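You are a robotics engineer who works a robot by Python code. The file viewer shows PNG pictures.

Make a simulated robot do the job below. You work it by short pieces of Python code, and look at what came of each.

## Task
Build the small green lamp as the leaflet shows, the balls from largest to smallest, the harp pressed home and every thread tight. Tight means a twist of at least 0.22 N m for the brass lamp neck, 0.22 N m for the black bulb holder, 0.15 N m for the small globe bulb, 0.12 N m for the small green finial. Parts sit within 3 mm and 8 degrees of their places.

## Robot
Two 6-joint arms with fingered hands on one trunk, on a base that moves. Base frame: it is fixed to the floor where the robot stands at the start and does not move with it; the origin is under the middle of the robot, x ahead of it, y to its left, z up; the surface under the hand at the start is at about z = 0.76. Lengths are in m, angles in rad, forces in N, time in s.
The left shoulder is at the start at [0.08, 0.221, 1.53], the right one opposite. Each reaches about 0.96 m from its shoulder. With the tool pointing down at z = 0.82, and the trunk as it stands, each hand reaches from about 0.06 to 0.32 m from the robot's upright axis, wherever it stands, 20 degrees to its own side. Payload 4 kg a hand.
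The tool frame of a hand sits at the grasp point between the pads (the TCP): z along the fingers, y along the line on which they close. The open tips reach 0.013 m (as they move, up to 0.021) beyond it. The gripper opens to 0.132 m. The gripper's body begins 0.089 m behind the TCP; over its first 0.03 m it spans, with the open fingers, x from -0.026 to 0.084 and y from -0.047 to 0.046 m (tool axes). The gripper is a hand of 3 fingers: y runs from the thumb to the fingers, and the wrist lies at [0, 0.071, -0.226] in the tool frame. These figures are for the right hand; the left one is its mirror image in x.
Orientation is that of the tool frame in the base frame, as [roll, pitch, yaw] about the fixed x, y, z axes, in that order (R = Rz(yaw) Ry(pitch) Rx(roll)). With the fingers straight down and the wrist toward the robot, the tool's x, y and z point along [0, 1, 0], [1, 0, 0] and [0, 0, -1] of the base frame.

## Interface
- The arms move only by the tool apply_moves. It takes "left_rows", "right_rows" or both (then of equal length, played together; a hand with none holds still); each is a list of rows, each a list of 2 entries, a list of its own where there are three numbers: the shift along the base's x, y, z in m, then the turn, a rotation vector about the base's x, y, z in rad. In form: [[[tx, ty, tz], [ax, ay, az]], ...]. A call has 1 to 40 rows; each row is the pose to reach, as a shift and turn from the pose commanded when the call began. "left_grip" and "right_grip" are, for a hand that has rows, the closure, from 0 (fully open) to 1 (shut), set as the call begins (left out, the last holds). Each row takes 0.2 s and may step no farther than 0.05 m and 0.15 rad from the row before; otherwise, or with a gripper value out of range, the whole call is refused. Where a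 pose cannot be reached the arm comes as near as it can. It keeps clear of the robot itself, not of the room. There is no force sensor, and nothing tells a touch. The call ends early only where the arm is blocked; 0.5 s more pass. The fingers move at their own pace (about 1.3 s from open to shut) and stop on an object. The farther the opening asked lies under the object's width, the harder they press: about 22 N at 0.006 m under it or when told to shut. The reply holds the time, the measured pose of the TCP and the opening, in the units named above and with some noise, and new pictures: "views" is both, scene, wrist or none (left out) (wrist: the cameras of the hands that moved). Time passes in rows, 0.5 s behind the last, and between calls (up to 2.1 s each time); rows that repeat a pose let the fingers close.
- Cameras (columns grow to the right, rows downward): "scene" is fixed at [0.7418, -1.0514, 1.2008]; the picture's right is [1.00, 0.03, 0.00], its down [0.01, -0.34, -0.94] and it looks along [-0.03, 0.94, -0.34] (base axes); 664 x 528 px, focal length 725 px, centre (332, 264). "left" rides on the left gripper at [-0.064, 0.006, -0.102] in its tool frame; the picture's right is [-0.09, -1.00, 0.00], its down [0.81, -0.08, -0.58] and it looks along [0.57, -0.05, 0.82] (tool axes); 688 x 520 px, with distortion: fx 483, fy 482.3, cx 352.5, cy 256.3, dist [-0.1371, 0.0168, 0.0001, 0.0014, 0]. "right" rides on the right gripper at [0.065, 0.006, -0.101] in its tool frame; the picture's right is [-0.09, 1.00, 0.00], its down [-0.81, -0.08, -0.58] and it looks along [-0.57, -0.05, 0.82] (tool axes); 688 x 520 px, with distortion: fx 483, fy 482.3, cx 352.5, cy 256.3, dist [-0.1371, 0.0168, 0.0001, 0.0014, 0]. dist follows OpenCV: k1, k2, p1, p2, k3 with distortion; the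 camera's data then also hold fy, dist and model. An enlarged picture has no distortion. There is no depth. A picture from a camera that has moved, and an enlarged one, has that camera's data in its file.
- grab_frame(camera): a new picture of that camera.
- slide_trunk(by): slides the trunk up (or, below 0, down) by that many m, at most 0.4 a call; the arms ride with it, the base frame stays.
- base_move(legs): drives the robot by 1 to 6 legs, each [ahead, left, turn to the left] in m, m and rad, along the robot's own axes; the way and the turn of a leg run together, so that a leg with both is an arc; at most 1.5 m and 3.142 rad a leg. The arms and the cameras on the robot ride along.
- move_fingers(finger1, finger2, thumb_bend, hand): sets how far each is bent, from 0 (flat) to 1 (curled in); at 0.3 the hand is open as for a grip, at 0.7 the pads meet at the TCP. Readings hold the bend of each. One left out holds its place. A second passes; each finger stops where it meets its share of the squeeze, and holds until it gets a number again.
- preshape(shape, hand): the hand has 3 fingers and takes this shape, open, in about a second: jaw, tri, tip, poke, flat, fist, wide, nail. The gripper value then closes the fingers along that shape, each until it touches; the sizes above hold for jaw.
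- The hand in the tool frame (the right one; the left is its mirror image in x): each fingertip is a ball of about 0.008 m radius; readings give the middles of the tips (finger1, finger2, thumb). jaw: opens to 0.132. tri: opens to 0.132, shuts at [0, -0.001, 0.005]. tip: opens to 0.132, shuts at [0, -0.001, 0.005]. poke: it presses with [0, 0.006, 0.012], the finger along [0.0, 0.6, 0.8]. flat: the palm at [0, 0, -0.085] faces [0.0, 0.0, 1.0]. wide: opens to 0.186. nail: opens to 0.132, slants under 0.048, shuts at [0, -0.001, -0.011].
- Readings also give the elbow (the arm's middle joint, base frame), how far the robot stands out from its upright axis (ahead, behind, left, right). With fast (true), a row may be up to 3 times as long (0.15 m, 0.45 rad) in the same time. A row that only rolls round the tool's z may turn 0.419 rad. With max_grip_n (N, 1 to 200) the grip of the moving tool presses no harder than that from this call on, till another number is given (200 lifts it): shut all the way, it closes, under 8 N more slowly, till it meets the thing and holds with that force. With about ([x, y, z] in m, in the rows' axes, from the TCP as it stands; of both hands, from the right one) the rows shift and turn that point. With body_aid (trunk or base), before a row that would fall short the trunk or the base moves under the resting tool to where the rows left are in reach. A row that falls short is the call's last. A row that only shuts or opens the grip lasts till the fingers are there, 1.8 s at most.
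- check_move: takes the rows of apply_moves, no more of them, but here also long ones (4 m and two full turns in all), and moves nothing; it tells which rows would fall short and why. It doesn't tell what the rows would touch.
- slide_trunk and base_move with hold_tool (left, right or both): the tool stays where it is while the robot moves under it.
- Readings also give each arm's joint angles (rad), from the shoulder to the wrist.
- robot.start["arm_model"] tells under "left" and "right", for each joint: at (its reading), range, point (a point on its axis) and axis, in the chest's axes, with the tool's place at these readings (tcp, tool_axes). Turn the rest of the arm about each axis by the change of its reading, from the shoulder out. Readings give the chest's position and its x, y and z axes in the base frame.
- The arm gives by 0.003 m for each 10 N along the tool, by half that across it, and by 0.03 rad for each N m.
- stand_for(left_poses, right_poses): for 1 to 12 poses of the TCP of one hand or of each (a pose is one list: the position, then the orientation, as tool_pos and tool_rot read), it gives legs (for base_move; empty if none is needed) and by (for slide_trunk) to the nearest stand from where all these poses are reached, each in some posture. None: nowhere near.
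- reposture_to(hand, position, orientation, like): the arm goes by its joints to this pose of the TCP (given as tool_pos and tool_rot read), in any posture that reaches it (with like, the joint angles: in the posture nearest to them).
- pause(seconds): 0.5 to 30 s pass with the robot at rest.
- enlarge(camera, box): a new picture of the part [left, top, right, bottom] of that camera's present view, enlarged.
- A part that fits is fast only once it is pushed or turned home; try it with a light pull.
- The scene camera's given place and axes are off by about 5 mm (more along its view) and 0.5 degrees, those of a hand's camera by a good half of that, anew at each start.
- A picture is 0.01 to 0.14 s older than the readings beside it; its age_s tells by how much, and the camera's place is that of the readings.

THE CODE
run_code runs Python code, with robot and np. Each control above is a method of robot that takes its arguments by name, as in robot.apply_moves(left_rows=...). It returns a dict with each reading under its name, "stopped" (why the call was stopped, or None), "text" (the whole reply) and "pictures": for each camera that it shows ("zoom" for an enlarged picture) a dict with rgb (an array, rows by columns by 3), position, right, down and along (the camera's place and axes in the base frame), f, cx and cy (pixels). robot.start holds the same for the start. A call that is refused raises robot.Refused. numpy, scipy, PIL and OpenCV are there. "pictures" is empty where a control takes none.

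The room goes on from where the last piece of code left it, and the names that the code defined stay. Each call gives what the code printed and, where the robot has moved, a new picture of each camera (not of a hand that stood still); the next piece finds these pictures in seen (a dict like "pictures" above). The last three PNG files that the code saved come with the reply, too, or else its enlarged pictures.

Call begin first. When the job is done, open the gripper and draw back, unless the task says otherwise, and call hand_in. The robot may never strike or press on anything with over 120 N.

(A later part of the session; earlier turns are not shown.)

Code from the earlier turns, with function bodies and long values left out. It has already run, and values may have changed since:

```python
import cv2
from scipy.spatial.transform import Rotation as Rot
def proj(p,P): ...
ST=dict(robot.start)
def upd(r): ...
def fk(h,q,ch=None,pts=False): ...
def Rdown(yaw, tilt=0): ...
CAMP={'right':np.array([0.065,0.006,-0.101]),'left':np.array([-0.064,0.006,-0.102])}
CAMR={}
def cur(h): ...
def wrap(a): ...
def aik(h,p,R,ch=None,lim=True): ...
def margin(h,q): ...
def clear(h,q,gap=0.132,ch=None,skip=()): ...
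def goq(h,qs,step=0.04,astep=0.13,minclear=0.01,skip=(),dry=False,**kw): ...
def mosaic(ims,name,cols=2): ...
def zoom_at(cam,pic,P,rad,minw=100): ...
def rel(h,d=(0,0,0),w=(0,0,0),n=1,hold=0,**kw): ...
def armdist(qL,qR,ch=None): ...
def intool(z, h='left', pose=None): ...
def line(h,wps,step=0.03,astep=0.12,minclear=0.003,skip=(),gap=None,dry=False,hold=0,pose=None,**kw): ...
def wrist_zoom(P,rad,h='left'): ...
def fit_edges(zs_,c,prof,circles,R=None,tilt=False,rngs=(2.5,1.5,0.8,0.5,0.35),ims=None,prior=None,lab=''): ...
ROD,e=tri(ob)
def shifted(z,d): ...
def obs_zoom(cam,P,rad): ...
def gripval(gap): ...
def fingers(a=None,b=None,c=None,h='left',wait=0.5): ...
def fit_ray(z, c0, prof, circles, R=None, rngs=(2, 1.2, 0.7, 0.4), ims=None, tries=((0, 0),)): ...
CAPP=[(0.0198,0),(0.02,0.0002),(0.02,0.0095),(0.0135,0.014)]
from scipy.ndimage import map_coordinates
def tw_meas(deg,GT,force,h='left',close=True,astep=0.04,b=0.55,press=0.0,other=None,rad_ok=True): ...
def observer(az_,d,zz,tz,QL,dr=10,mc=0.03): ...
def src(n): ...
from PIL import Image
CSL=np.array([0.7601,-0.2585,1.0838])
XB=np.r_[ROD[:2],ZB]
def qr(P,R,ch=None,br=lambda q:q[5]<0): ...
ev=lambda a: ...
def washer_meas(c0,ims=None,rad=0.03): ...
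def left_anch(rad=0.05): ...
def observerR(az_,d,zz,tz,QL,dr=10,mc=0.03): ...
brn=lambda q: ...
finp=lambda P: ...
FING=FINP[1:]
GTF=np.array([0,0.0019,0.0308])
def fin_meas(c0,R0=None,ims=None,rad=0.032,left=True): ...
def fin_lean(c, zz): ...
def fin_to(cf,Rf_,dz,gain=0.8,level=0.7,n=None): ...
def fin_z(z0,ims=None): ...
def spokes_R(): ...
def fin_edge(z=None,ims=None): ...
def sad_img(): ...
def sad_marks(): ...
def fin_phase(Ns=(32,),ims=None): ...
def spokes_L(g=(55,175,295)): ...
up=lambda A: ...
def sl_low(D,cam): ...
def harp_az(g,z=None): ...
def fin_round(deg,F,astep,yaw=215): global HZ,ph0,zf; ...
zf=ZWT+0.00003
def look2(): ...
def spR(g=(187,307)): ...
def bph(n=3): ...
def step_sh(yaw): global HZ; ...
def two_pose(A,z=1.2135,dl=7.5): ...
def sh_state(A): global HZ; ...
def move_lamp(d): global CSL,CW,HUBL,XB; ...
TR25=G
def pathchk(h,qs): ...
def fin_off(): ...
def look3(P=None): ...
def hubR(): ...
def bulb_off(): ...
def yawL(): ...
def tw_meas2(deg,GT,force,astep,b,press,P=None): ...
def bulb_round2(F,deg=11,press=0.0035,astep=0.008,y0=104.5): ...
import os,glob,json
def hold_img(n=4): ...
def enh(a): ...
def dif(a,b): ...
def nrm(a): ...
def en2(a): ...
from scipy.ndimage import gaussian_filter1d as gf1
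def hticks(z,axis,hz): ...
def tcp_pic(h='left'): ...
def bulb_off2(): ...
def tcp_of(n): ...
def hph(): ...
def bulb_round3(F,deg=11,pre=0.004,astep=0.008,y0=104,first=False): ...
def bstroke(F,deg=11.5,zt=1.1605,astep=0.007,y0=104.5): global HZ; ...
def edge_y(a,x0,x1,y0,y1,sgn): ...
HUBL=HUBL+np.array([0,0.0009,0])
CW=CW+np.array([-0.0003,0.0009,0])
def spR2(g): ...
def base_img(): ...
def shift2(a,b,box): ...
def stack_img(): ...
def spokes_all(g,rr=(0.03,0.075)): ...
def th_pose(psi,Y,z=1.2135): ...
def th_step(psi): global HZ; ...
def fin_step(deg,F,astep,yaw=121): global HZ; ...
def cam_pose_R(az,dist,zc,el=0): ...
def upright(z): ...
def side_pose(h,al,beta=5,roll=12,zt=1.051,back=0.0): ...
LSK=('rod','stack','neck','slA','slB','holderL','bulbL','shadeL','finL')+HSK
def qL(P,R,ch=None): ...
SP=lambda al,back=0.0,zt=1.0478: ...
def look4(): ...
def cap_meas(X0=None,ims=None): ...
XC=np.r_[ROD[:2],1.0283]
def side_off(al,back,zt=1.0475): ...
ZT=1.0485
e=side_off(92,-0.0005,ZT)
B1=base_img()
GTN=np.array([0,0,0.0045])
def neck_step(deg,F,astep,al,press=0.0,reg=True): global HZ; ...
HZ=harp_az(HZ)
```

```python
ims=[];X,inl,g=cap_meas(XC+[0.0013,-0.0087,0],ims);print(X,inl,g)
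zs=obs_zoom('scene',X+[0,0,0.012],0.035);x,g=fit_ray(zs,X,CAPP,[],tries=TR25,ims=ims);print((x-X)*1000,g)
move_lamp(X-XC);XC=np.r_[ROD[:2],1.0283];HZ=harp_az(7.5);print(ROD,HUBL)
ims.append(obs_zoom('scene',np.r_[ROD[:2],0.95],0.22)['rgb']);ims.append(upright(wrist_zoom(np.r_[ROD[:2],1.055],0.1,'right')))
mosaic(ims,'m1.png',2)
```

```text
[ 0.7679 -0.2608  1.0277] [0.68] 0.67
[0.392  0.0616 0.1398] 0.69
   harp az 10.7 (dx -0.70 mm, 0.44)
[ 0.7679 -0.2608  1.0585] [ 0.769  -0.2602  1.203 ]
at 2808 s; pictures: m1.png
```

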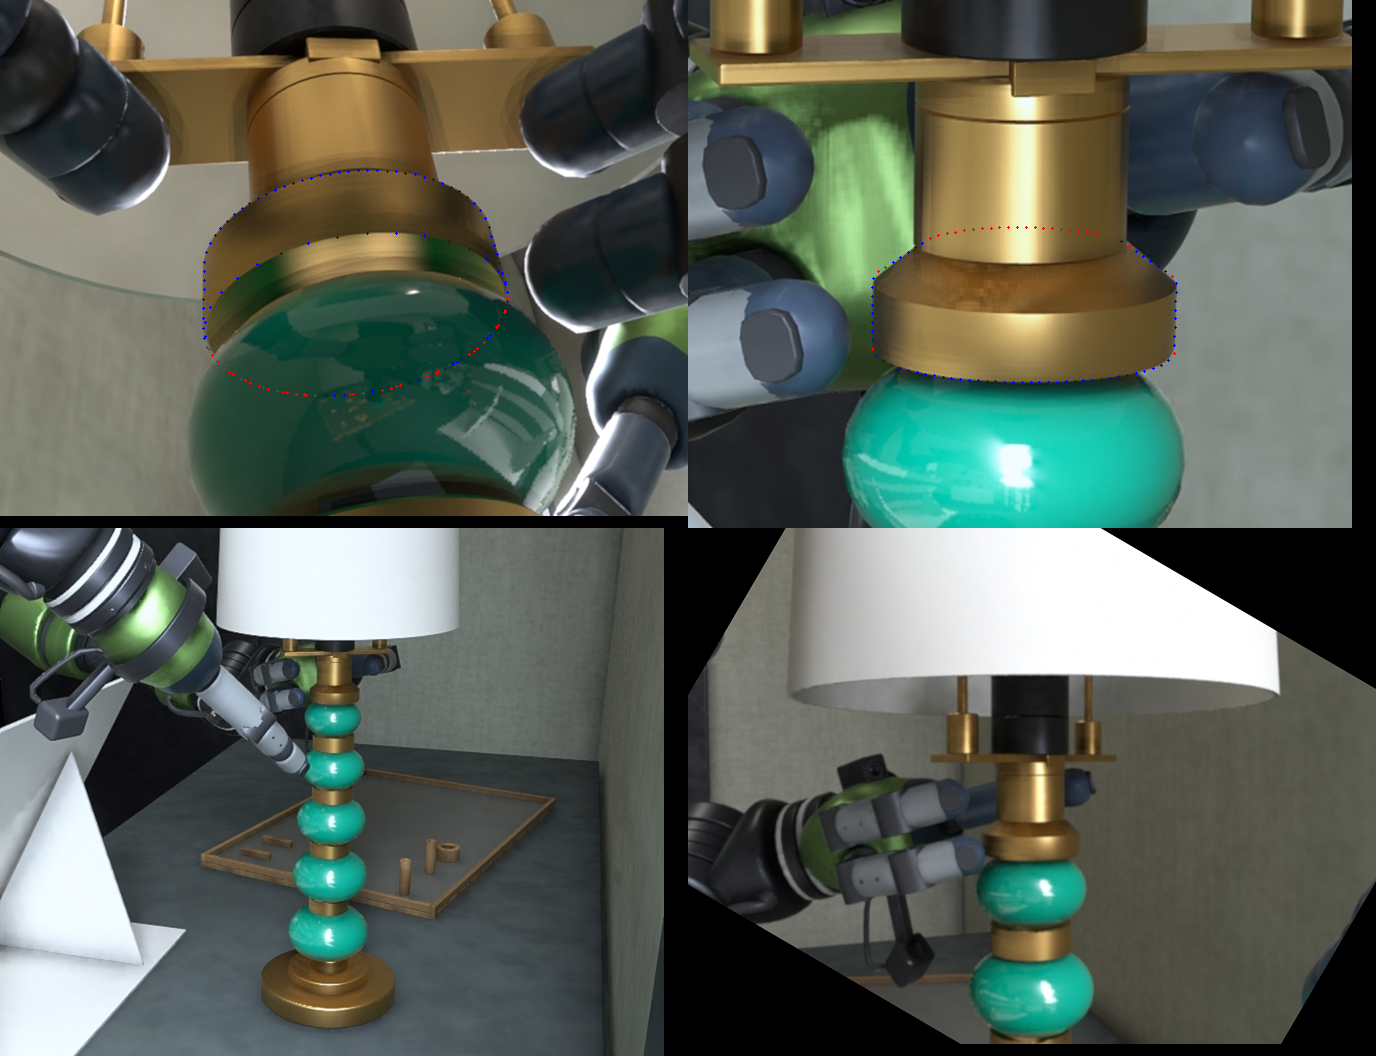

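```python
line('left',[SP(90,0.0,ZT)],skip=LSK,step=0.004,astep=0.04,hold=1)
HZ=harp_az(HZ)
neck_step(-6,200,0.008,86);look4()
```

```text
line 3 clear (0.064, 'board') margin 0.34 arms 0.122
   harp az 10.9 (dx -0.70 mm, 0.46)
off [ 1.5 -0.4 -0.3] [0.67] 0.67
off [-0.8  0.  -1.3] [0.65] 0.66
off [-0.2  0.1 -1.2] [0.66] 0.67
spring [0.0027 0.0001 0.0006] later [0.0029 0.0001 0.0003] -> -0.02 / -0.01 Nm gap 0.0042
   harp az 17.2 (dx 1.17 mm, 0.26)
   => T -0.02 neck CW -6.3 base px [10.46  0.72]
at 2819 s; pictures: scene, left, m1.png
```

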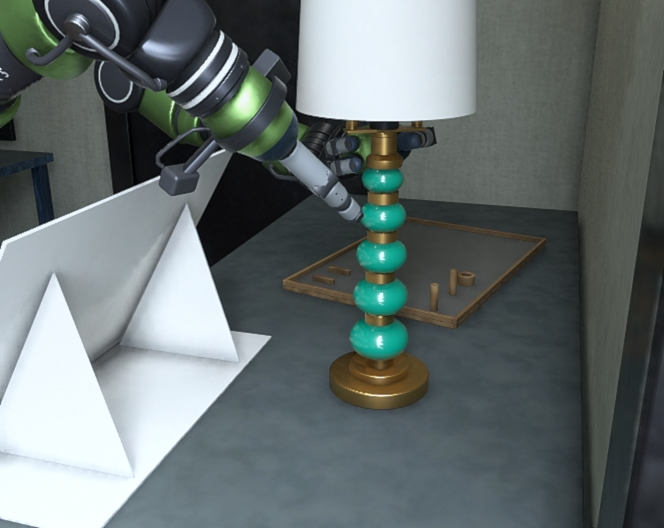

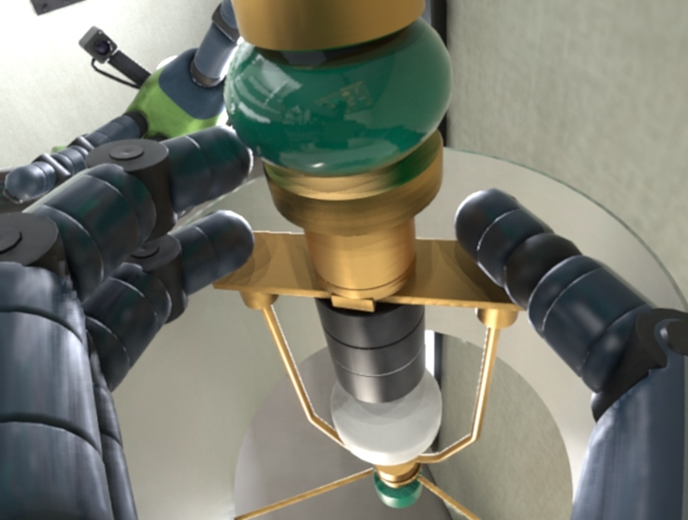

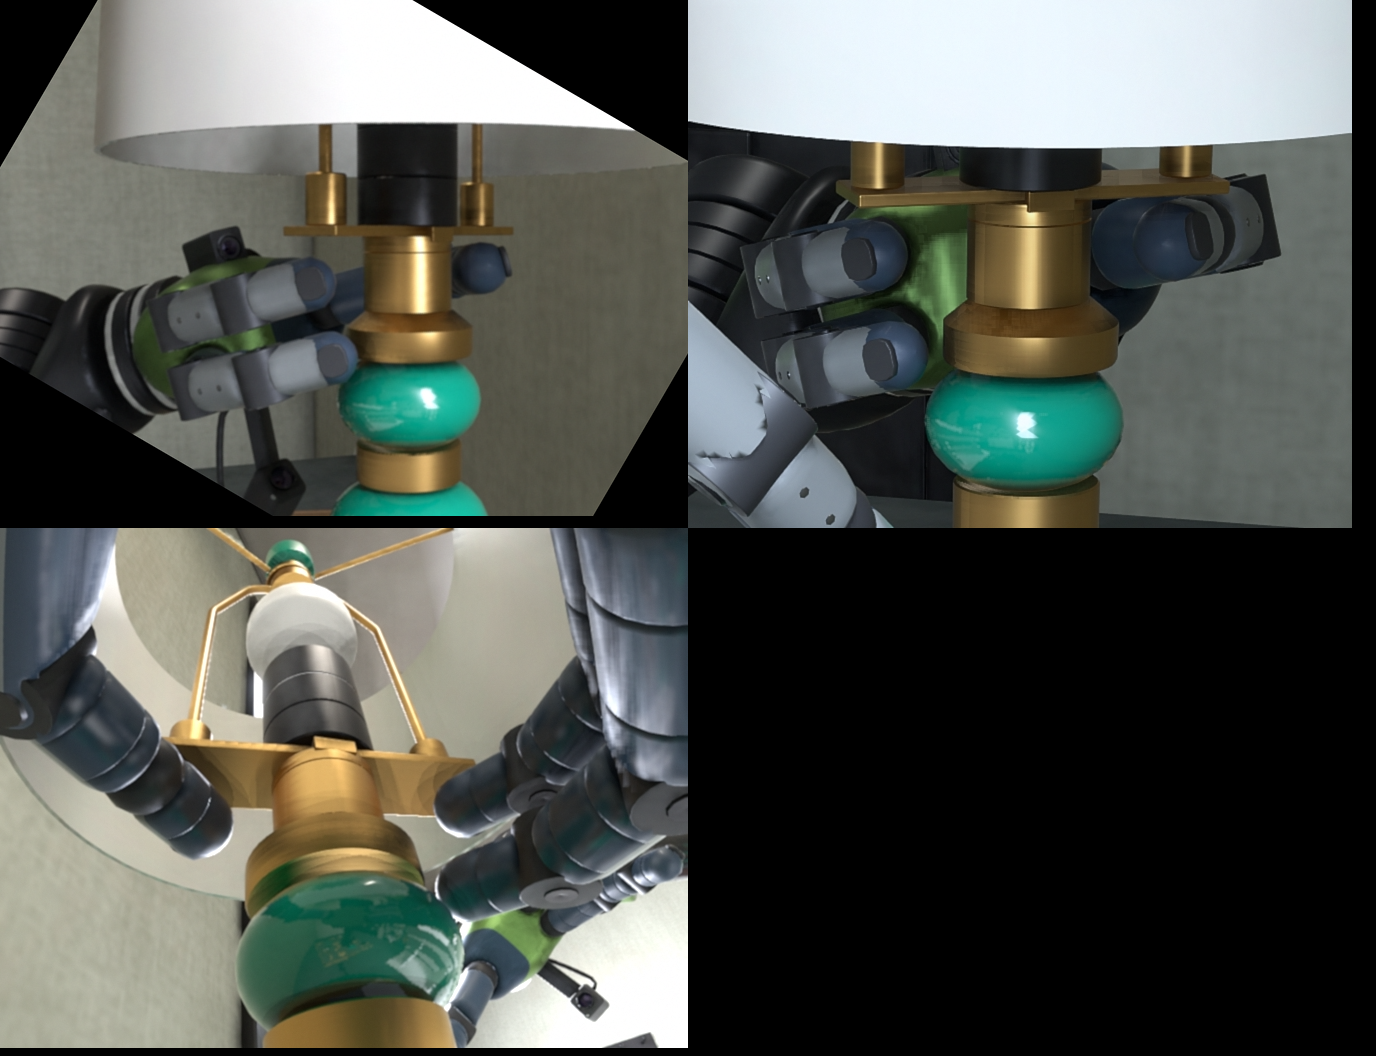

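```python
al_=sorted(glob.glob('pics/*left*.png'),key=lambda f:int(os.path.basename(f).split('_')[0]));out=[]
for f_n in al_[-45:]:
    j=json.load(open(f_n[:-4]+'.json'));Rc=np.array([j['right'],j['down'],j['along']]).T;Rt=Rc@CAMR['left'].T;p=np.array(j['position'])-Rt@CAMP['left']
    out.append((os.path.basename(f_n),p.round(4).tolist(),round(float(np.degrees(np.arctan2(-Rt[1,2],-Rt[0,2]))),1)))
for o in out: print(o)
```

```text
('5815_left.png', [0.7683, -0.251, 1.1708], 20.9)
('5821_left.png', [0.7683, -0.251, 1.1708], 20.9)
('5828_left.png', [0.7686, -0.2513, 1.1706], 17.2)
('5842_left.png', [0.7688, -0.2512, 1.1705], 16.7)
('5844_left.png', [0.7696, -0.2496, 1.1695], -10.2)
('5846_left.png', [0.7696, -0.2496, 1.1695], -10.2)
('5856_left.png', [0.7688, -0.2527, 1.2406], -33.3)
('5858_left.png', [0.7688, -0.2527, 1.2406], -33.3)
('5861_left.png', [0.7674, -0.2518, 1.3202], -80.5)
('5865_left.png', [0.7674, -0.2518, 1.3202], -80.5)
('5868_left.png', [0.7771, -0.0802, 1.0312], 87.9)
('5870_left.png', [0.7775, -0.0805, 1.0307], 87.9)
('5877_left.png', [0.7646, -0.1892, 1.0354], 92.0)
('5878_left.png', [0.7646, -0.1892, 1.0354], 92.0)
('5879_left.png', [0.7646, -0.1892, 1.0354], 92.0)
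('5884_left.png', [0.7649, -0.2166, 1.0415], 91.9)
('5887_left.png', [0.7672, -0.2171, 1.0393], 92.0)
('5890_left.png', [0.7674, -0.2338, 1.0411], 91.8)
('5896_left.png', [0.7674, -0.2338, 1.0411], 91.8)
('5897_left.png', [0.7674, -0.2338, 1.0411], 91.8)
('5899_left.png', [0.7675, -0.249, 1.047], 92.0)
('5902_left.png', [0.7682, -0.2468, 1.0474], 92.0)
('5925_left.png', [0.7683, -0.2469, 1.0474], 92.1)
('5926_left.png', [0.7683, -0.2469, 1.0474], 92.1)
('5932_left.png', [0.7676, -0.2452, 1.0474], 86.1)
('5941_left.png', [0.7684, -0.2457, 1.0476], 92.0)
('5943_left.png', [0.7685, -0.2457, 1.0476], 92.0)
('5946_left.png', [0.7682, -0.2459, 1.0474], 92.1)
('5959_left.png', [0.7682, -0.2459, 1.0474], 92.1)
('5960_left.png', [0.7682, -0.2459, 1.0474], 92.1)
('5962_left.png', [0.7669, -0.2461, 1.0481], 96.0)
('5971_left.png', [0.7713, -0.2461, 1.0483], 75.4)
('5973_left.png', [0.7709, -0.2461, 1.0484], 75.4)
('5976_left.png', [0.7681, -0.2497, 1.0469], 75.1)
('5986_left.png', [0.7663, -0.2478, 1.0469], 95.8)
('5988_left.png', [0.7663, -0.2478, 1.0469], 95.8)
('5989_left.png', [0.7663, -0.2478, 1.0469], 95.8)
('6003_left.png', [0.7677, -0.2546, 1.0467], 85.8)
('6006_left.png', [0.7703, -0.2556, 1.0492], 85.8)
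('6009_left.png', [0.7681, -0.2554, 1.0476], 85.9)
('6019_left.png', [0.7689, -0.2526, 1.0491], 91.9)
('6021_left.png', [0.7688, -0.2525, 1.0491], 91.9)
('6024_left.png', [0.7697, -0.2548, 1.0475], 91.9)
('6037_left.png', [0.7697, -0.2548, 1.0475], 91.9)
('6038_left.png', [0.7697, -0.2548, 1.0475], 91.9)
at 2819 s; pictures: none, as the robot has not moved
```

```python
mosaic([np.array(Image.open('pics/%d_left.png'%n).convert('RGB'))[::-1,::-1] for n in (5941,5971,6009,6019)],'m1.png',2)
```

```text
at 2819 s; pictures: m1.png
```

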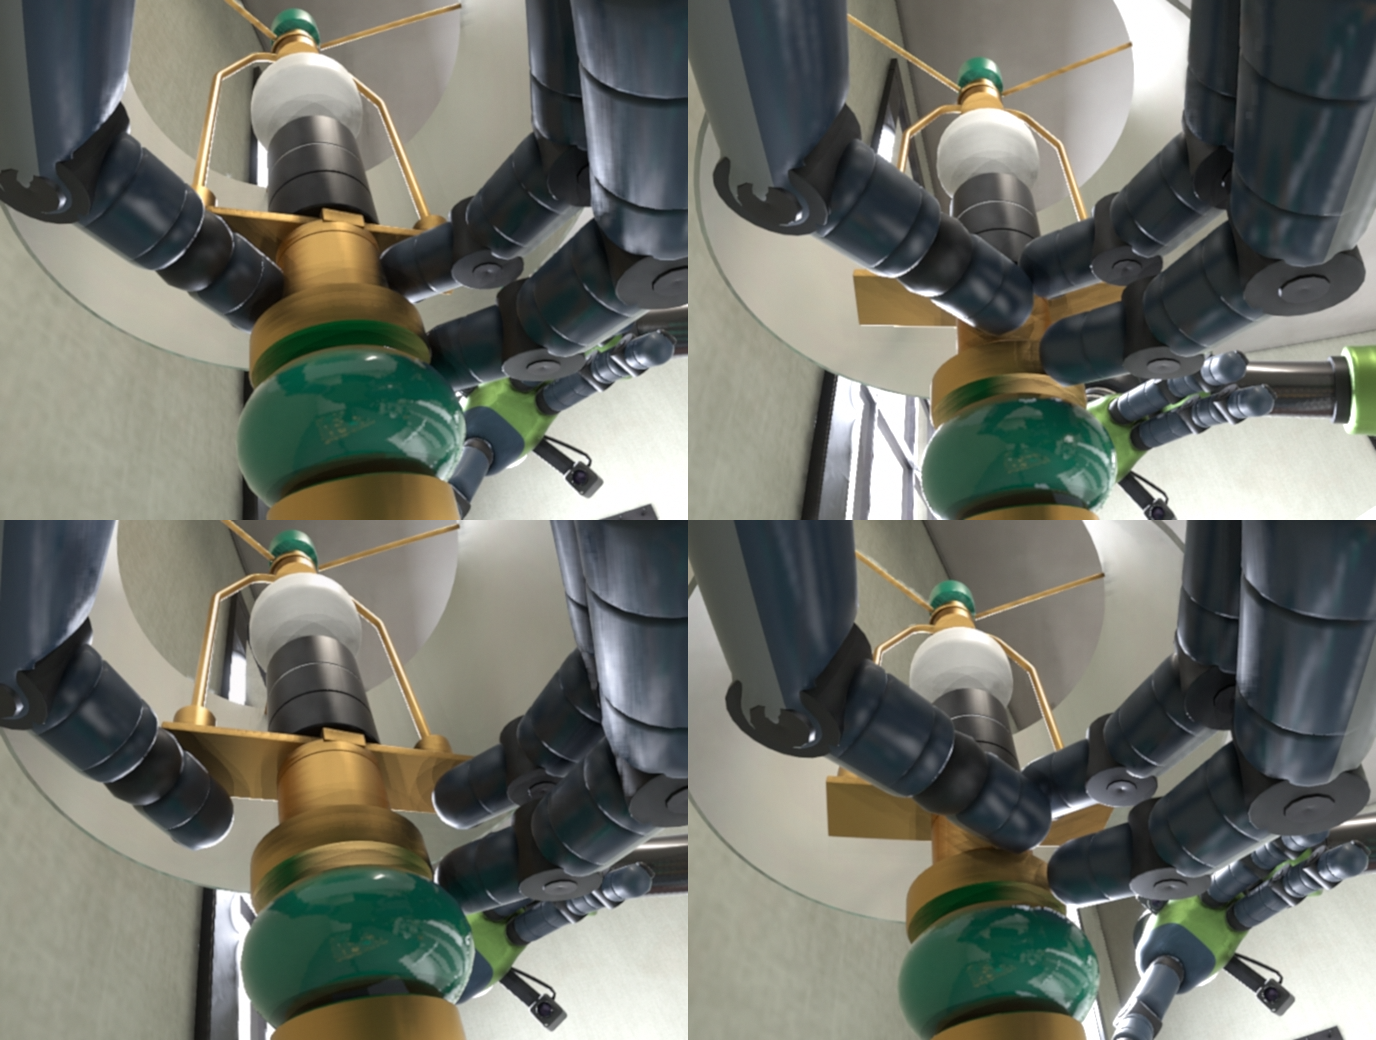

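```python
ims=[];X,inl,g=cap_meas(XC+[0.0023,0,0],ims);print(X,inl,g)
zs=obs_zoom('scene',X+[0,0,0.012],0.035);x,g=fit_ray(zs,X,CAPP,[],tries=TR25,ims=ims);print((x-X)*1000,g)
move_lamp(X-XC);XC=np.r_[ROD[:2],1.0283];HZ=harp_az(16);print(ROD,HUBL)
qLn=np.array(ST['left_joint angles'])
for yaw in range(0,360,20):
    o=[]
    for zz in (1.241,1.31):
        s=[q for q in aik('right',np.r_[HUBL[:2],zz],Rdown(np.radians(yaw))) if q[5]<0]
        o.append(None if not s else (s[0].round(2).tolist(),round(float(margin('right',s[0])),2),clear('right',s[0],0.06,skip=LSK),round(float(armdist(qLn,s[0])),3)))
    print(yaw,o)
print(ST['right_joint angles'])
```

```text
[ 0.7711 -0.2616  1.0268] [0.7] 0.7
[-0.3926  0.3763  1.1   ] 0.7
   harp az 11.6 (dx -1.25 mm, 0.26)
[ 0.7711 -0.2616  1.0585] [ 0.7722 -0.2609  1.203 ]
0 [None, None]
20 [None, None]
40 [None, None]
60 [None, None]
80 [None, None]
100 [None, None]
120 [([-0.34, 1.0, 0.0, 1.32, -0.65, -1.89, -2.39], 0.12, (0.171, 'wall'), 0.169), ([-0.34, 1.13, 0.0, 1.28, -0.67, -1.96, -2.45], 0.05, (0.171, 'wall'), 0.234)]
140 [([-0.31, 0.96, 0.0, 1.42, -0.45, -1.8, -2.65], 0.21, (0.159, 'wall'), 0.17), ([-0.31, 1.09, 0.0, 1.38, -0.46, -1.88, -2.7], 0.13, (0.159, 'wall'), 0.238)]
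160 [([-0.28, 0.93, 0.0, 1.48, -0.22, -1.74, -2.92], 0.09, (0.154, 'wall'), 0.169), ([-0.28, 1.07, 0.0, 1.44, -0.22, -1.83, -2.94], 0.07, (0.154, 'wall'), 0.237)]
180 [None, None]
200 [([-0.19, 0.94, 0.0, 1.47, 0.28, -1.75, 2.85], 0.16, (0.159, 'board'), 0.166), ([-0.19, 1.07, 0.0, 1.43, 0.29, -1.84, 2.87], 0.13, (0.165, 'wall'), 0.234)]
220 [([-0.16, 0.97, 0.0, 1.4, 0.51, -1.82, 2.58], 0.19, (0.15, 'wall'), 0.164), ([-0.16, 1.1, 0.0, 1.36, 0.52, -1.9, 2.63], 0.11, (0.15, 'wall'), 0.233)]
240 [([-0.14, 1.02, 0.0, 1.29, 0.69, -1.92, 2.32], 0.09, (0.14, 'wall'), 0.164), ([-0.14, 1.15, 0.0, 1.25, 0.71, -1.99, 2.38], 0.02, (0.14, 'wall'), 0.233)]
260 [None, None]
280 [None, None]
300 [None, None]
320 [None, None]
340 [None, None]
[0.312, 0.48, 0.0, 1.477, 0.684, -1.491, -2.517]
at 2819 s; pictures: 6040_zoom.png, 6042_zoom.png, 6044_zoom.png
```

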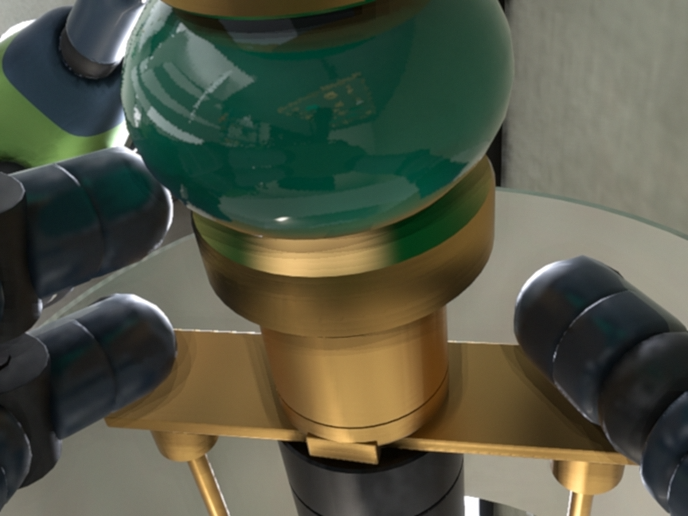

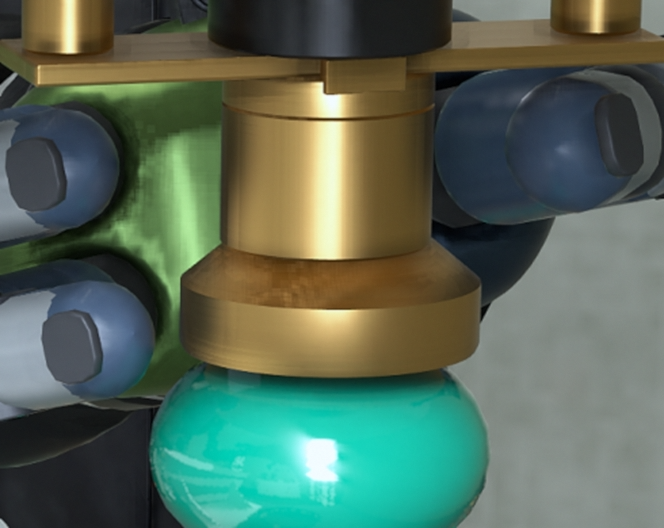

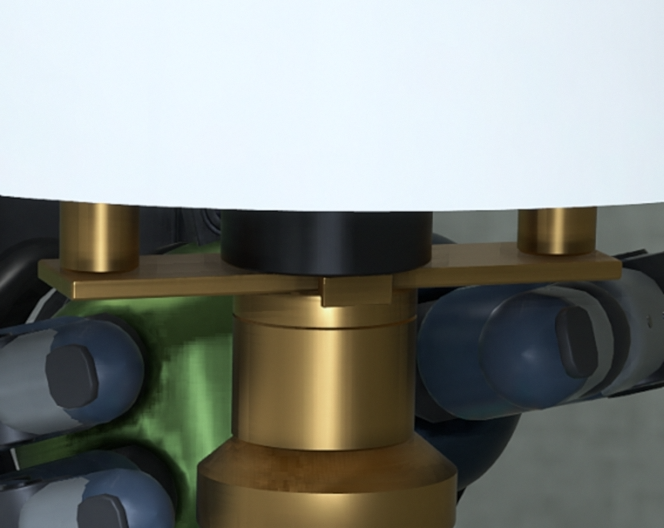

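```python
ROD[:2]+=[-0.0006,0.0003];CSL[:2]+=[-0.0006,0.0003];HUBL[:2]+=[-0.0006,0.0003];CW[:2]+=[-0.0006,0.0003];XB[:2]+=[-0.0006,0.0003];XC=np.r_[ROD[:2],1.028]
qa=[x for x in observer(235,0.31,1.20,1.17,[qLn],mc=0.02) if x[1][6]<0 and x[0] in(-150,-160,-170)][0][1]
qb=qr(np.r_[HUBL[:2]+[-0.12,-0.1],1.31],Rdown(np.radians(150)));qc=qr(np.r_[HUBL[:2],1.30],Rdown(np.radians(130)))
print(qa,qb,qc,fk('right',qa)[0]);pathchk('right',[qa,qb,qc])
```

```text
[ 0.3662  0.5368  0.      1.8004  0.6841 -1.5731 -2.5663] None [-0.3269  1.0906  0.      1.3453 -0.5701 -1.9063 -2.5672] [ 0.6603 -0.417   1.1838]
402 (0.065, 'shadeL') 0.43 0.138
at 2819 s; pictures: none, as the robot has not moved
```

```python
for qb in (np.array([0.3,0.95,0,1.55,0.1,-1.8,-2.57]),np.array([0.2,1.1,0,1.4,-0.3,-1.85,-2.57])):
    print(fk('right',qb)[0],fk('right',qb)[1][:,2]);pathchk('right',[qa,qb,qc])
```

```text
[ 0.6971 -0.5277  1.2806] [ 0.2678  0.3133 -0.9111]
17 (0.037, 'finL') 0.1 0.138
[ 0.7081 -0.5483  1.3206] [ 0.1585  0.0967 -0.9826]
20 (0.044, 'finL') 0.1 0.138
at 2819 s; pictures: none, as the robot has not moved
```

```python
goq('right',[qa,qb,qc],minclear=0.03,grip=gripval(0.05))
def finR_off(ims=None):
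    p,R=cur('right');X0=np.r_[HUBL[:2],zf];z=wrist_zoom(X0+[0,0,0.025],0.03,'right');x,g=fit_ray(z,X0,FING,[],tries=TR25);X,_,inl=fit_edges(z,x,FING,[],ims=ims,prior=[10,10,300])
    e=R.T@(X-p);print('finial',X,'in tool',(e*1000).round(1),inl);return X,e,inl
ims=[];X,e,inl=finR_off(ims);mosaic(ims,'m1.png',2)
```

```text
rows 20 clear (0.044, 'finL') margin 0.101
right pos [ 0.7776 -0.2637  1.2974] rot [-3.141 -0.005 -2.455] gap 0.049 q [-0.326  1.093  0.     1.346 -0.579 -1.909 -2.566] t 2824.3
finial [ 0.7698 -0.2614  1.2096] in tool [ 4.2  6.8 87.8] [0.91]
at 2824 s; pictures: scene, right, m1.png
```

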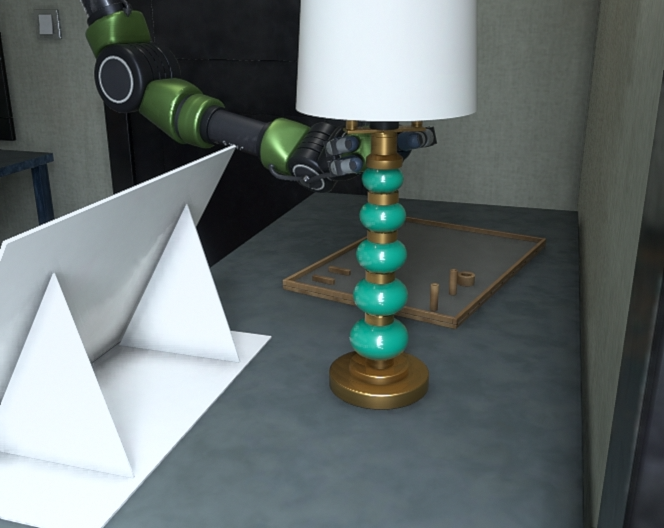

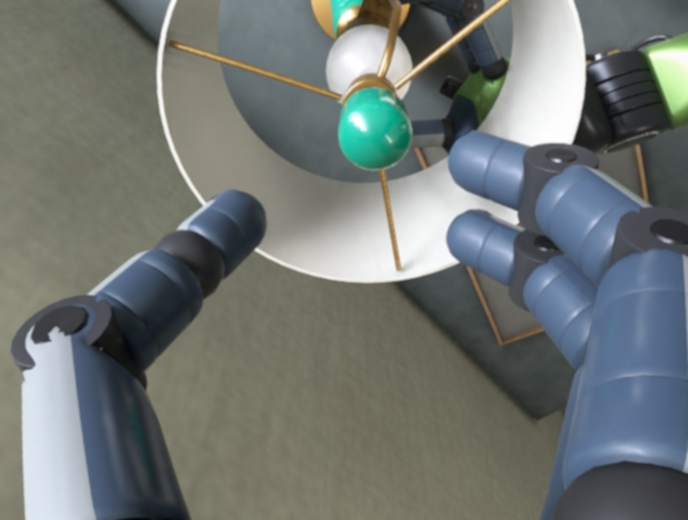

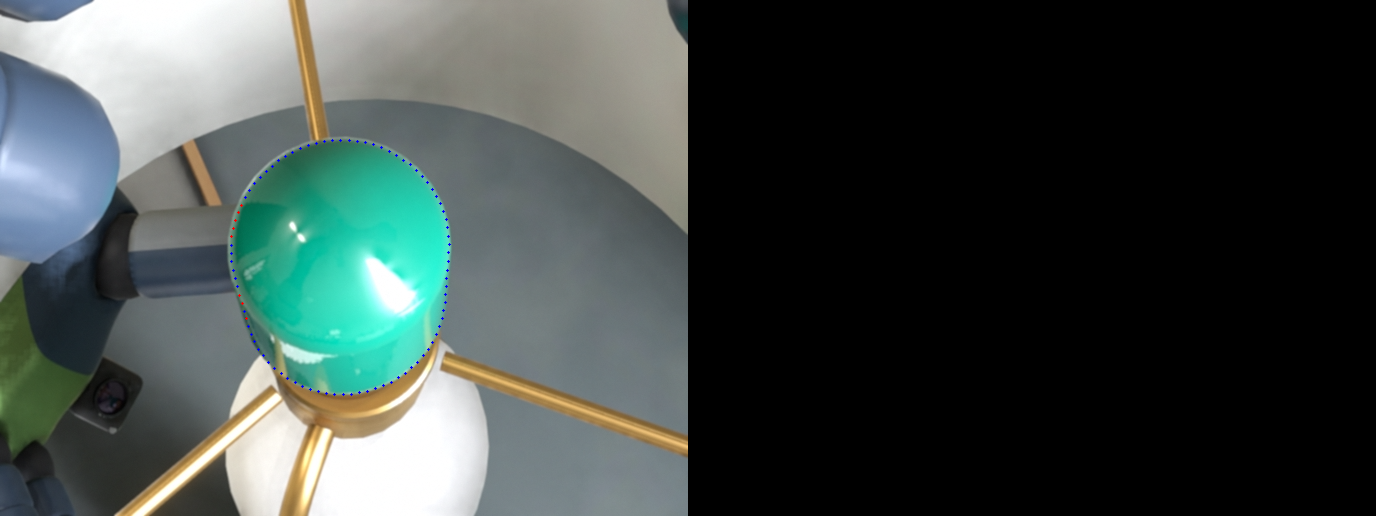

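```python
R=Rdown(np.radians(133));line('right',[(X-R@GTF+[0,0,0.03],R)],skip=LSK,step=0.015,hold=1);X,e,inl=finR_off()
line('right',[(X-R@GTF,R)],skip=LSK,step=0.008,hold=1)
def centreR(tol=0.0006):
    for k in range(3):
        X,e,inl=finR_off();d=e-GTF;assert inl[0]>0.5 and np.linalg.norm(d)<0.006
        if np.linalg.norm(d[:2])<tol and abs(d[2])<0.002: break
        rel('right',cur('right')[1]@d*0.75,hold=1)
    return X
X=centreR()
def sad_az(n=2):
    # saddle angle from its near corner and its two ends in the scene view
    a=np.mean([obs_zoom('scene',np.r_[ROD[:2],1.068],0.045)['rgb'].astype(float) for i in range(n)],0);return a
Sa=sad_az();Ba=base_img()
T=tw_meas(12,GTF,12,h='right',astep=0.012,b=0.58);Sb=sad_az();harp_az(12)
mosaic([Sa.astype(np.uint8),Sb.astype(np.uint8)],'m1.png',2);print(shift2(Ba,base_img(),(60,300,600,528)))
```

```text
line 2 clear (0.161, 'wall') margin 0.13 arms 0.195
finial [ 0.7693 -0.262   1.2111] in tool [ 0.9 -0.6 59.7] [0.92]
line 4 clear (0.164, 'wall') margin 0.14 arms 0.167
finial [ 0.7698 -0.2621  1.2103] in tool [ 0.7  1.6 31. ] [0.98]
finial [ 0.7698 -0.2622  1.2103] in tool [ 0.9  1.3 31.2] [0.99]
finial [ 0.7691 -0.263   1.2112] in tool [-0.1  1.8 30.5] [0.99]
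spring [-0.0016 -0.0036 -0.0048] later [-0.0024 -0.0021 -0.0034] -> 0.16 / 0.11 Nm gap 0.0193
   harp az 8.0 (dx -1.02 mm, 0.47)
[-0.    0.02]
at 2837 s; pictures: scene, right, m1.png
```

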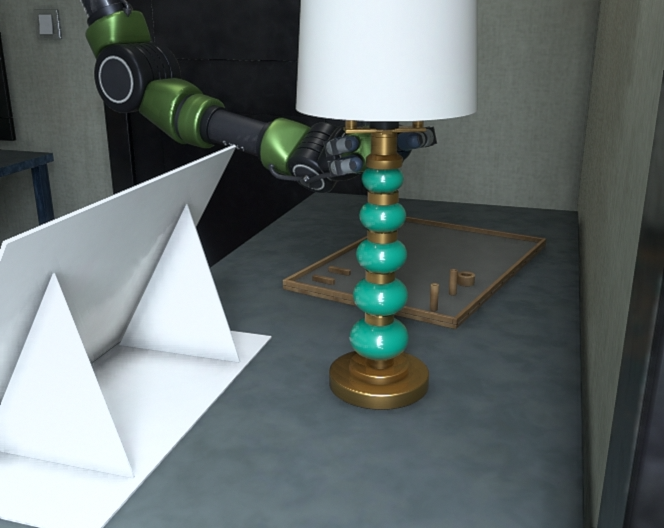

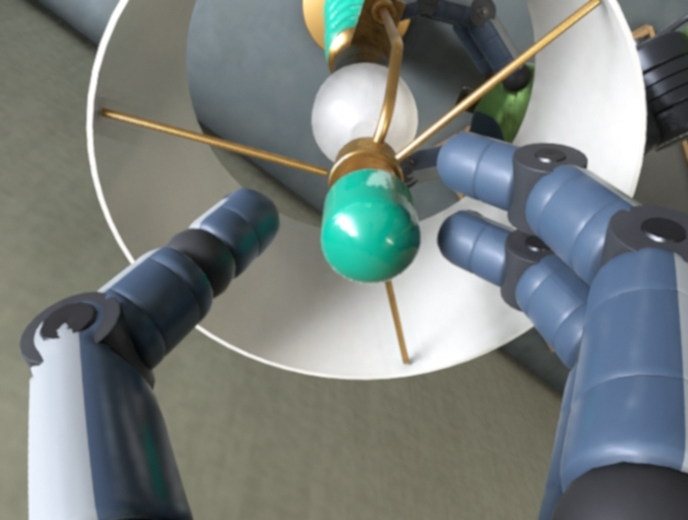

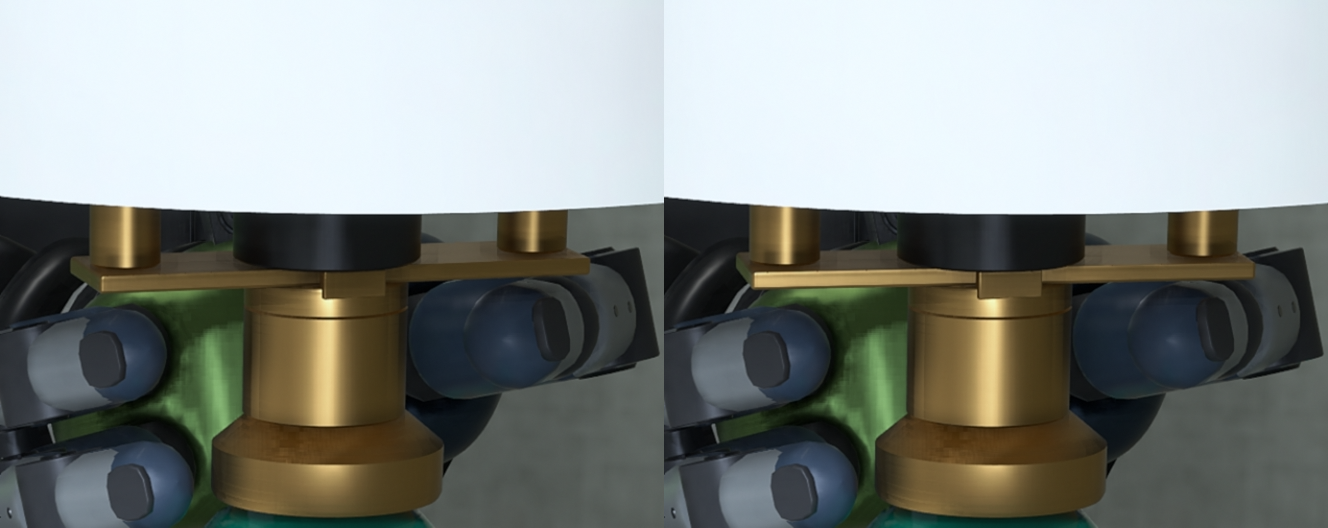

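```python
def spokes_R3(g,rr=(0.035,0.075)):
    z=intool(robot.grab_frame(camera='right')['pictures']['right'],'right',tcp_pic('right'));z=intool(zoom_at('right',z,CW,0.095),'right',tcp_pic('right'))
    X0=np.r_[HUBL[:2],zf];x,gd=fit_ray(z,X0,FING,[],tries=TR25);z=shifted(z,X0-x)
    a=cv2.GaussianBlur(z['rgb'].astype(np.float32),(0,0),1.0);y=(a[...,0]-a[...,2]);ts=np.arange(g-20,g+20,0.1);o=[]
    for k in range(3):
        sc_=[np.clip(map_coordinates(y,(proj(z,CW+np.outer(np.linspace(*rr,40),ev(t+120*k)))-0.5).T[::-1],order=1,cval=0),0,70).mean() for t in ts]
        o.append(round(float(ts[np.argmax(gf1(np.array(sc_),8))]),1))
    print('   spokes R',o,gd);return float(np.mean(o))
HUBL[:2]=X[:2];CW[:2]=X[:2]+[0.0003,0.0005]
def yawR(y):
    p,R=tcp_pic('right');rel('right',w=[0,0,wrap(np.radians(y)-np.arctan2(R[1,1],R[0,1]))],n=2,hold=1,about=(R@GTF).tolist())
yawR(136);centreR();s0=spokes_R3(38)
T=tw_meas(10,GTF,14,h='right',astep=0.01,b=0.58);yawR(136);centreR();s1=spokes_R3(38);HZ=harp_az(8);print(s0-s1)
```

```text
finial [ 0.77   -0.2633  1.2112] in tool [-1.1  2.2 29.5] [0.98]
finial [ 0.7693 -0.2614  1.211 ] in tool [-0.4  1.2 31.6] [0.97]
finial [ 0.77   -0.2623  1.2112] in tool [-0.   1.8 31.8] [0.99]
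   spokes R [37.7, 38.2, 39.8] 0.83
spring [ 0.0001  0.0013 -0.0043] later [ 0.0003  0.0013 -0.0042] -> 0.14 / 0.14 Nm gap 0.0182
finial [ 0.7697 -0.2629  1.2105] in tool [ 0.3  2.1 31.2] [0.98]
   spokes R [31.9, 32.5, 33.9] 0.91
   harp az 2.4 (dx -1.02 mm, 0.46)
5.799999999999997
at 2848 s; pictures: scene, right, 6115_zoom.png, 6118_zoom.png, 6121_zoom.png
```

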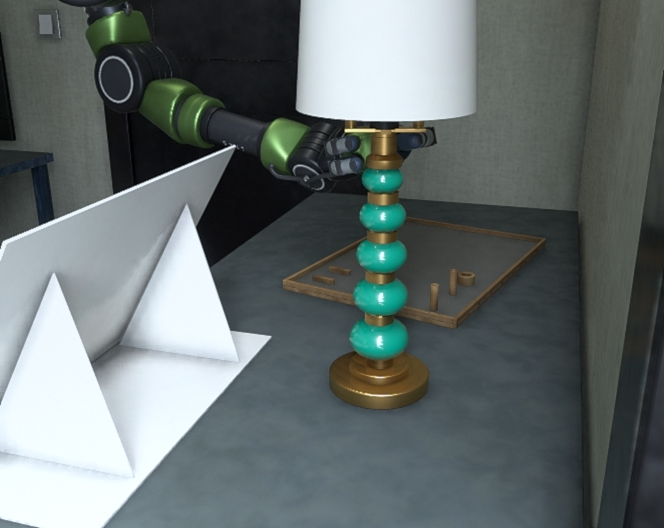

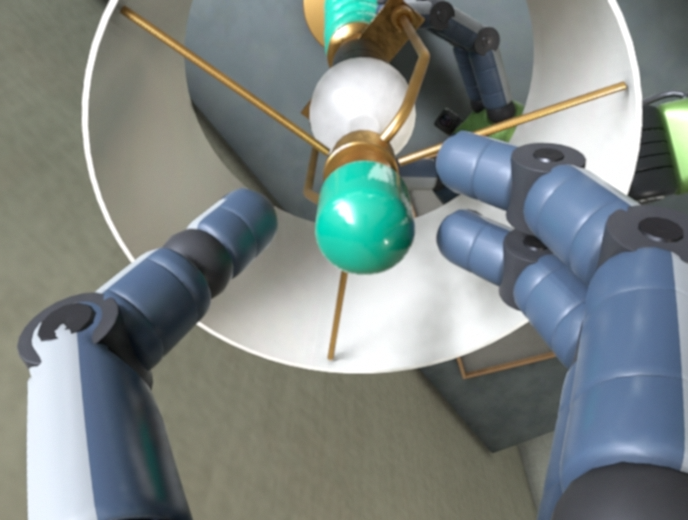

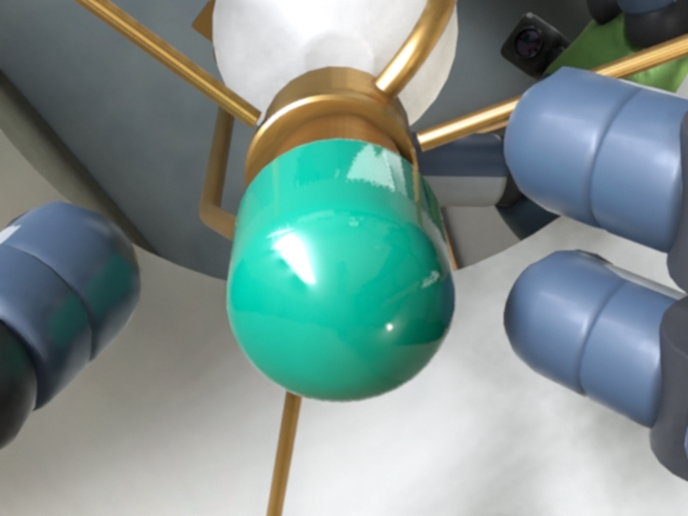

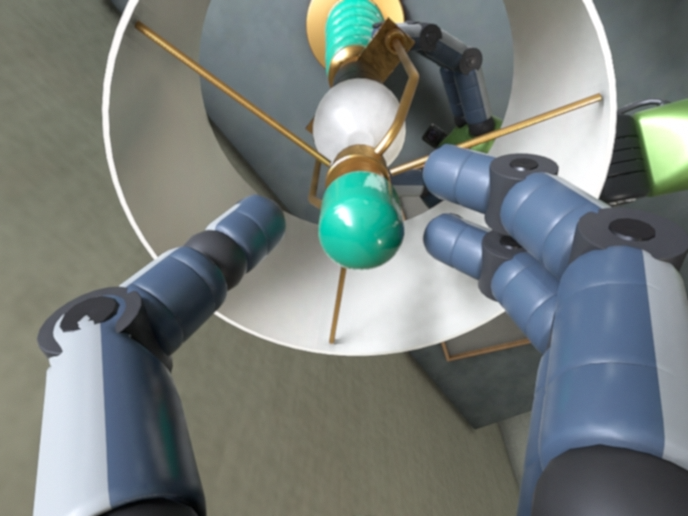

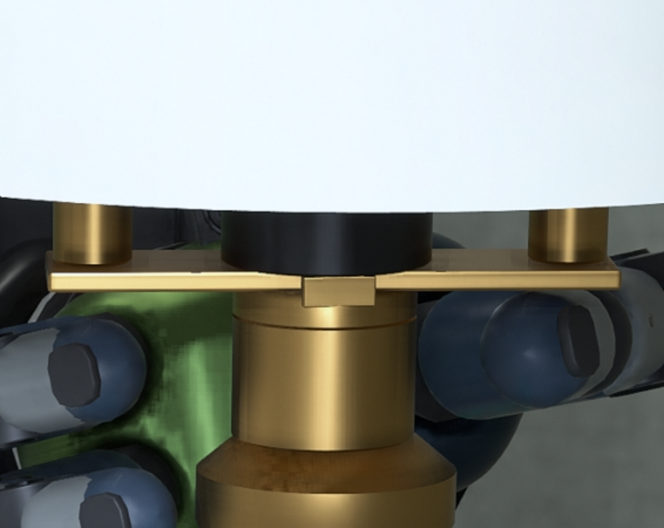

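```python
for i in range(3):
    Ba=base_img();s0=s1
    T=tw_meas(10,GTF,14,h='right',astep=0.01,b=0.58);yawR(136);centreR();s1=spokes_R3(s0-3);print('neck CW %.1f'%(s0-s1),'base px',shift2(Ba,base_img(),(60,300,600,528)))
    if s0-s1<1: break
print(s1-30.7)
```

```text
spring [-0.0008 -0.0041 -0.007 ] later [-0.0003 -0.0039 -0.0051] -> 0.23 / 0.17 Nm gap 0.0167
finial [ 0.7695 -0.2615  1.2105] in tool [-0.5  2.  30. ] [0.97]
   spokes R [31.9, 32.2, 34.0] 0.74
neck CW 0.1 base px [ 0.03 -0.01]
1.9999999999999964
at 2856 s; pictures: scene, 6145_zoom.png, 6147_zoom.png, 6149_zoom.png
```

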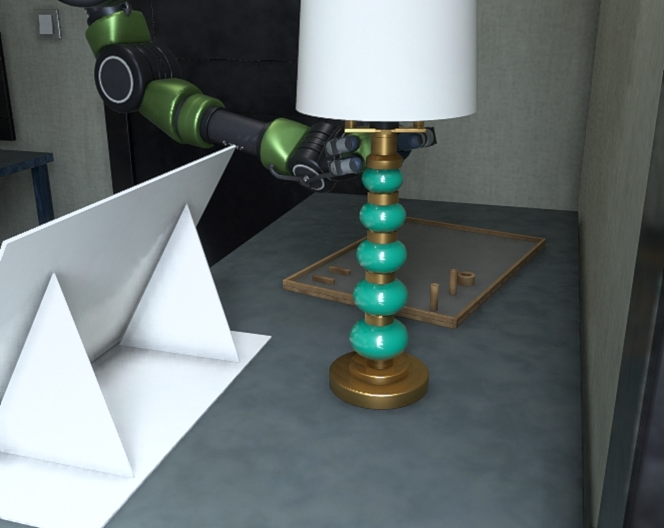

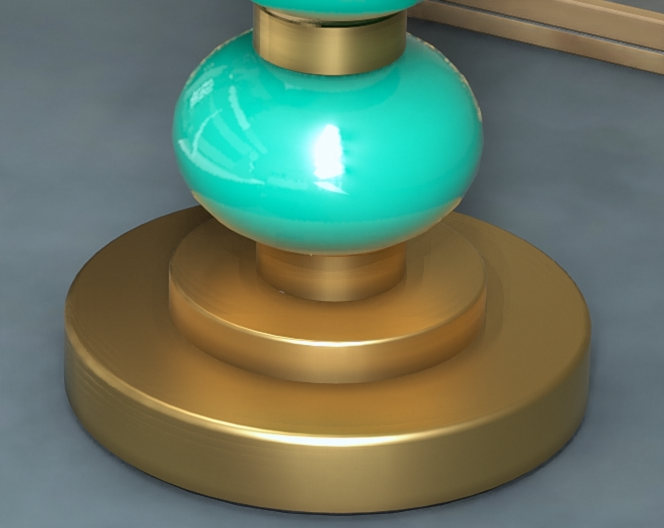

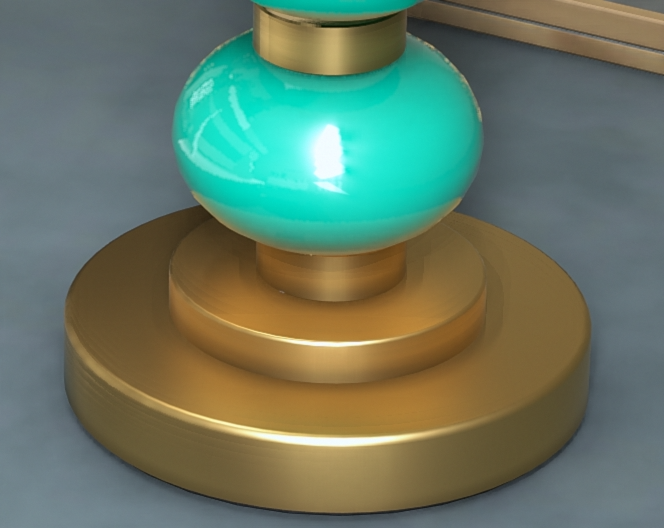

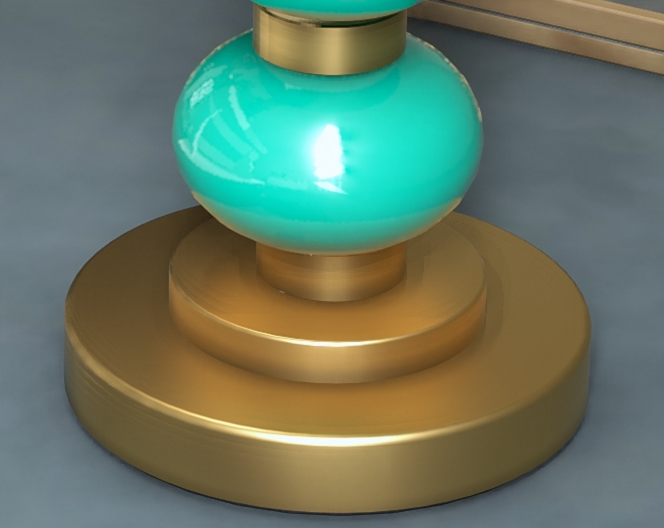

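```python
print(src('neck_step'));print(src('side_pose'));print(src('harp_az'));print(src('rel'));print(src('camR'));print(GTN,GTF,XC,ZT,HZ)
from PIL import Image
ims=[robot.grab_frame(camera=c)['pictures'][c]['rgb'] for c in ('scene','left','right')]
for i,im in enumerate(ims): Image.fromarray(im).save(f'/tmp/v{i}.png')
```

```text
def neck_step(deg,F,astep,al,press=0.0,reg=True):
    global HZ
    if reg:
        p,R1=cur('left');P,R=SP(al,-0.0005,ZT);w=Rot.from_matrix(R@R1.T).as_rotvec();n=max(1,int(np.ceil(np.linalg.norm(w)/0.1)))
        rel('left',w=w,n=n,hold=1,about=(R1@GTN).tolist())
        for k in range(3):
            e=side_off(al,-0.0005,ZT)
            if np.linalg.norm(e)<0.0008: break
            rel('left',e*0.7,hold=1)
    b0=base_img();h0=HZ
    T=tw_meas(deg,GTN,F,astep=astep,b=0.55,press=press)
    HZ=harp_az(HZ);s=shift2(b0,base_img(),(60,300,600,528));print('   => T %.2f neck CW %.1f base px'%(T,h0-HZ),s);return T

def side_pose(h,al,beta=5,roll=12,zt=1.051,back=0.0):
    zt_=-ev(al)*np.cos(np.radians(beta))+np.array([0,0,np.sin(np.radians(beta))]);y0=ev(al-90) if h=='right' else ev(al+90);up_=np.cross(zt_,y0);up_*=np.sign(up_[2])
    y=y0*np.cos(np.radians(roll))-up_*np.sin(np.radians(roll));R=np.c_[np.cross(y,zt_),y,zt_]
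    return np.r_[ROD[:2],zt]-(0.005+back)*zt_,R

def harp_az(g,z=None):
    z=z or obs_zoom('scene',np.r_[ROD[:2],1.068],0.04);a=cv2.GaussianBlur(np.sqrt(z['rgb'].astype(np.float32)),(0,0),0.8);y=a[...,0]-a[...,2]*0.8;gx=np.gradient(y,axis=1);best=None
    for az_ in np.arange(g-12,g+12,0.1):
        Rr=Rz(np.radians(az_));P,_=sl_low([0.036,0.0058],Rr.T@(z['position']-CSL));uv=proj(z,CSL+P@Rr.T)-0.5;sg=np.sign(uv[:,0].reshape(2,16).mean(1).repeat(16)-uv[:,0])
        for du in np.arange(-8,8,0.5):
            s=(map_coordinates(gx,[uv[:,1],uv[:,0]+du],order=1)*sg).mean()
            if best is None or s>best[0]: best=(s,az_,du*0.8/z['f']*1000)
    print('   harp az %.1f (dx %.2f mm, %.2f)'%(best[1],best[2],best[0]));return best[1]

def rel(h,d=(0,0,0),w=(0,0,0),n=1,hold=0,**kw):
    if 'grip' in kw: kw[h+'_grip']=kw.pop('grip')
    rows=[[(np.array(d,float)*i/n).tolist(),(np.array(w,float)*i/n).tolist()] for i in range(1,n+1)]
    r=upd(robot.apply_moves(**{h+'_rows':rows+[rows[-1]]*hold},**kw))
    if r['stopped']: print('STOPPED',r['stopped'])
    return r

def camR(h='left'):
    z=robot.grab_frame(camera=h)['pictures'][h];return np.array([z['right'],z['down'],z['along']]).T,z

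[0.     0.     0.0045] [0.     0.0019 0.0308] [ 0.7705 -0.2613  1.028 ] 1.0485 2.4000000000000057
at 2856 s; pictures: v0.png, v1.png, v2.png
```

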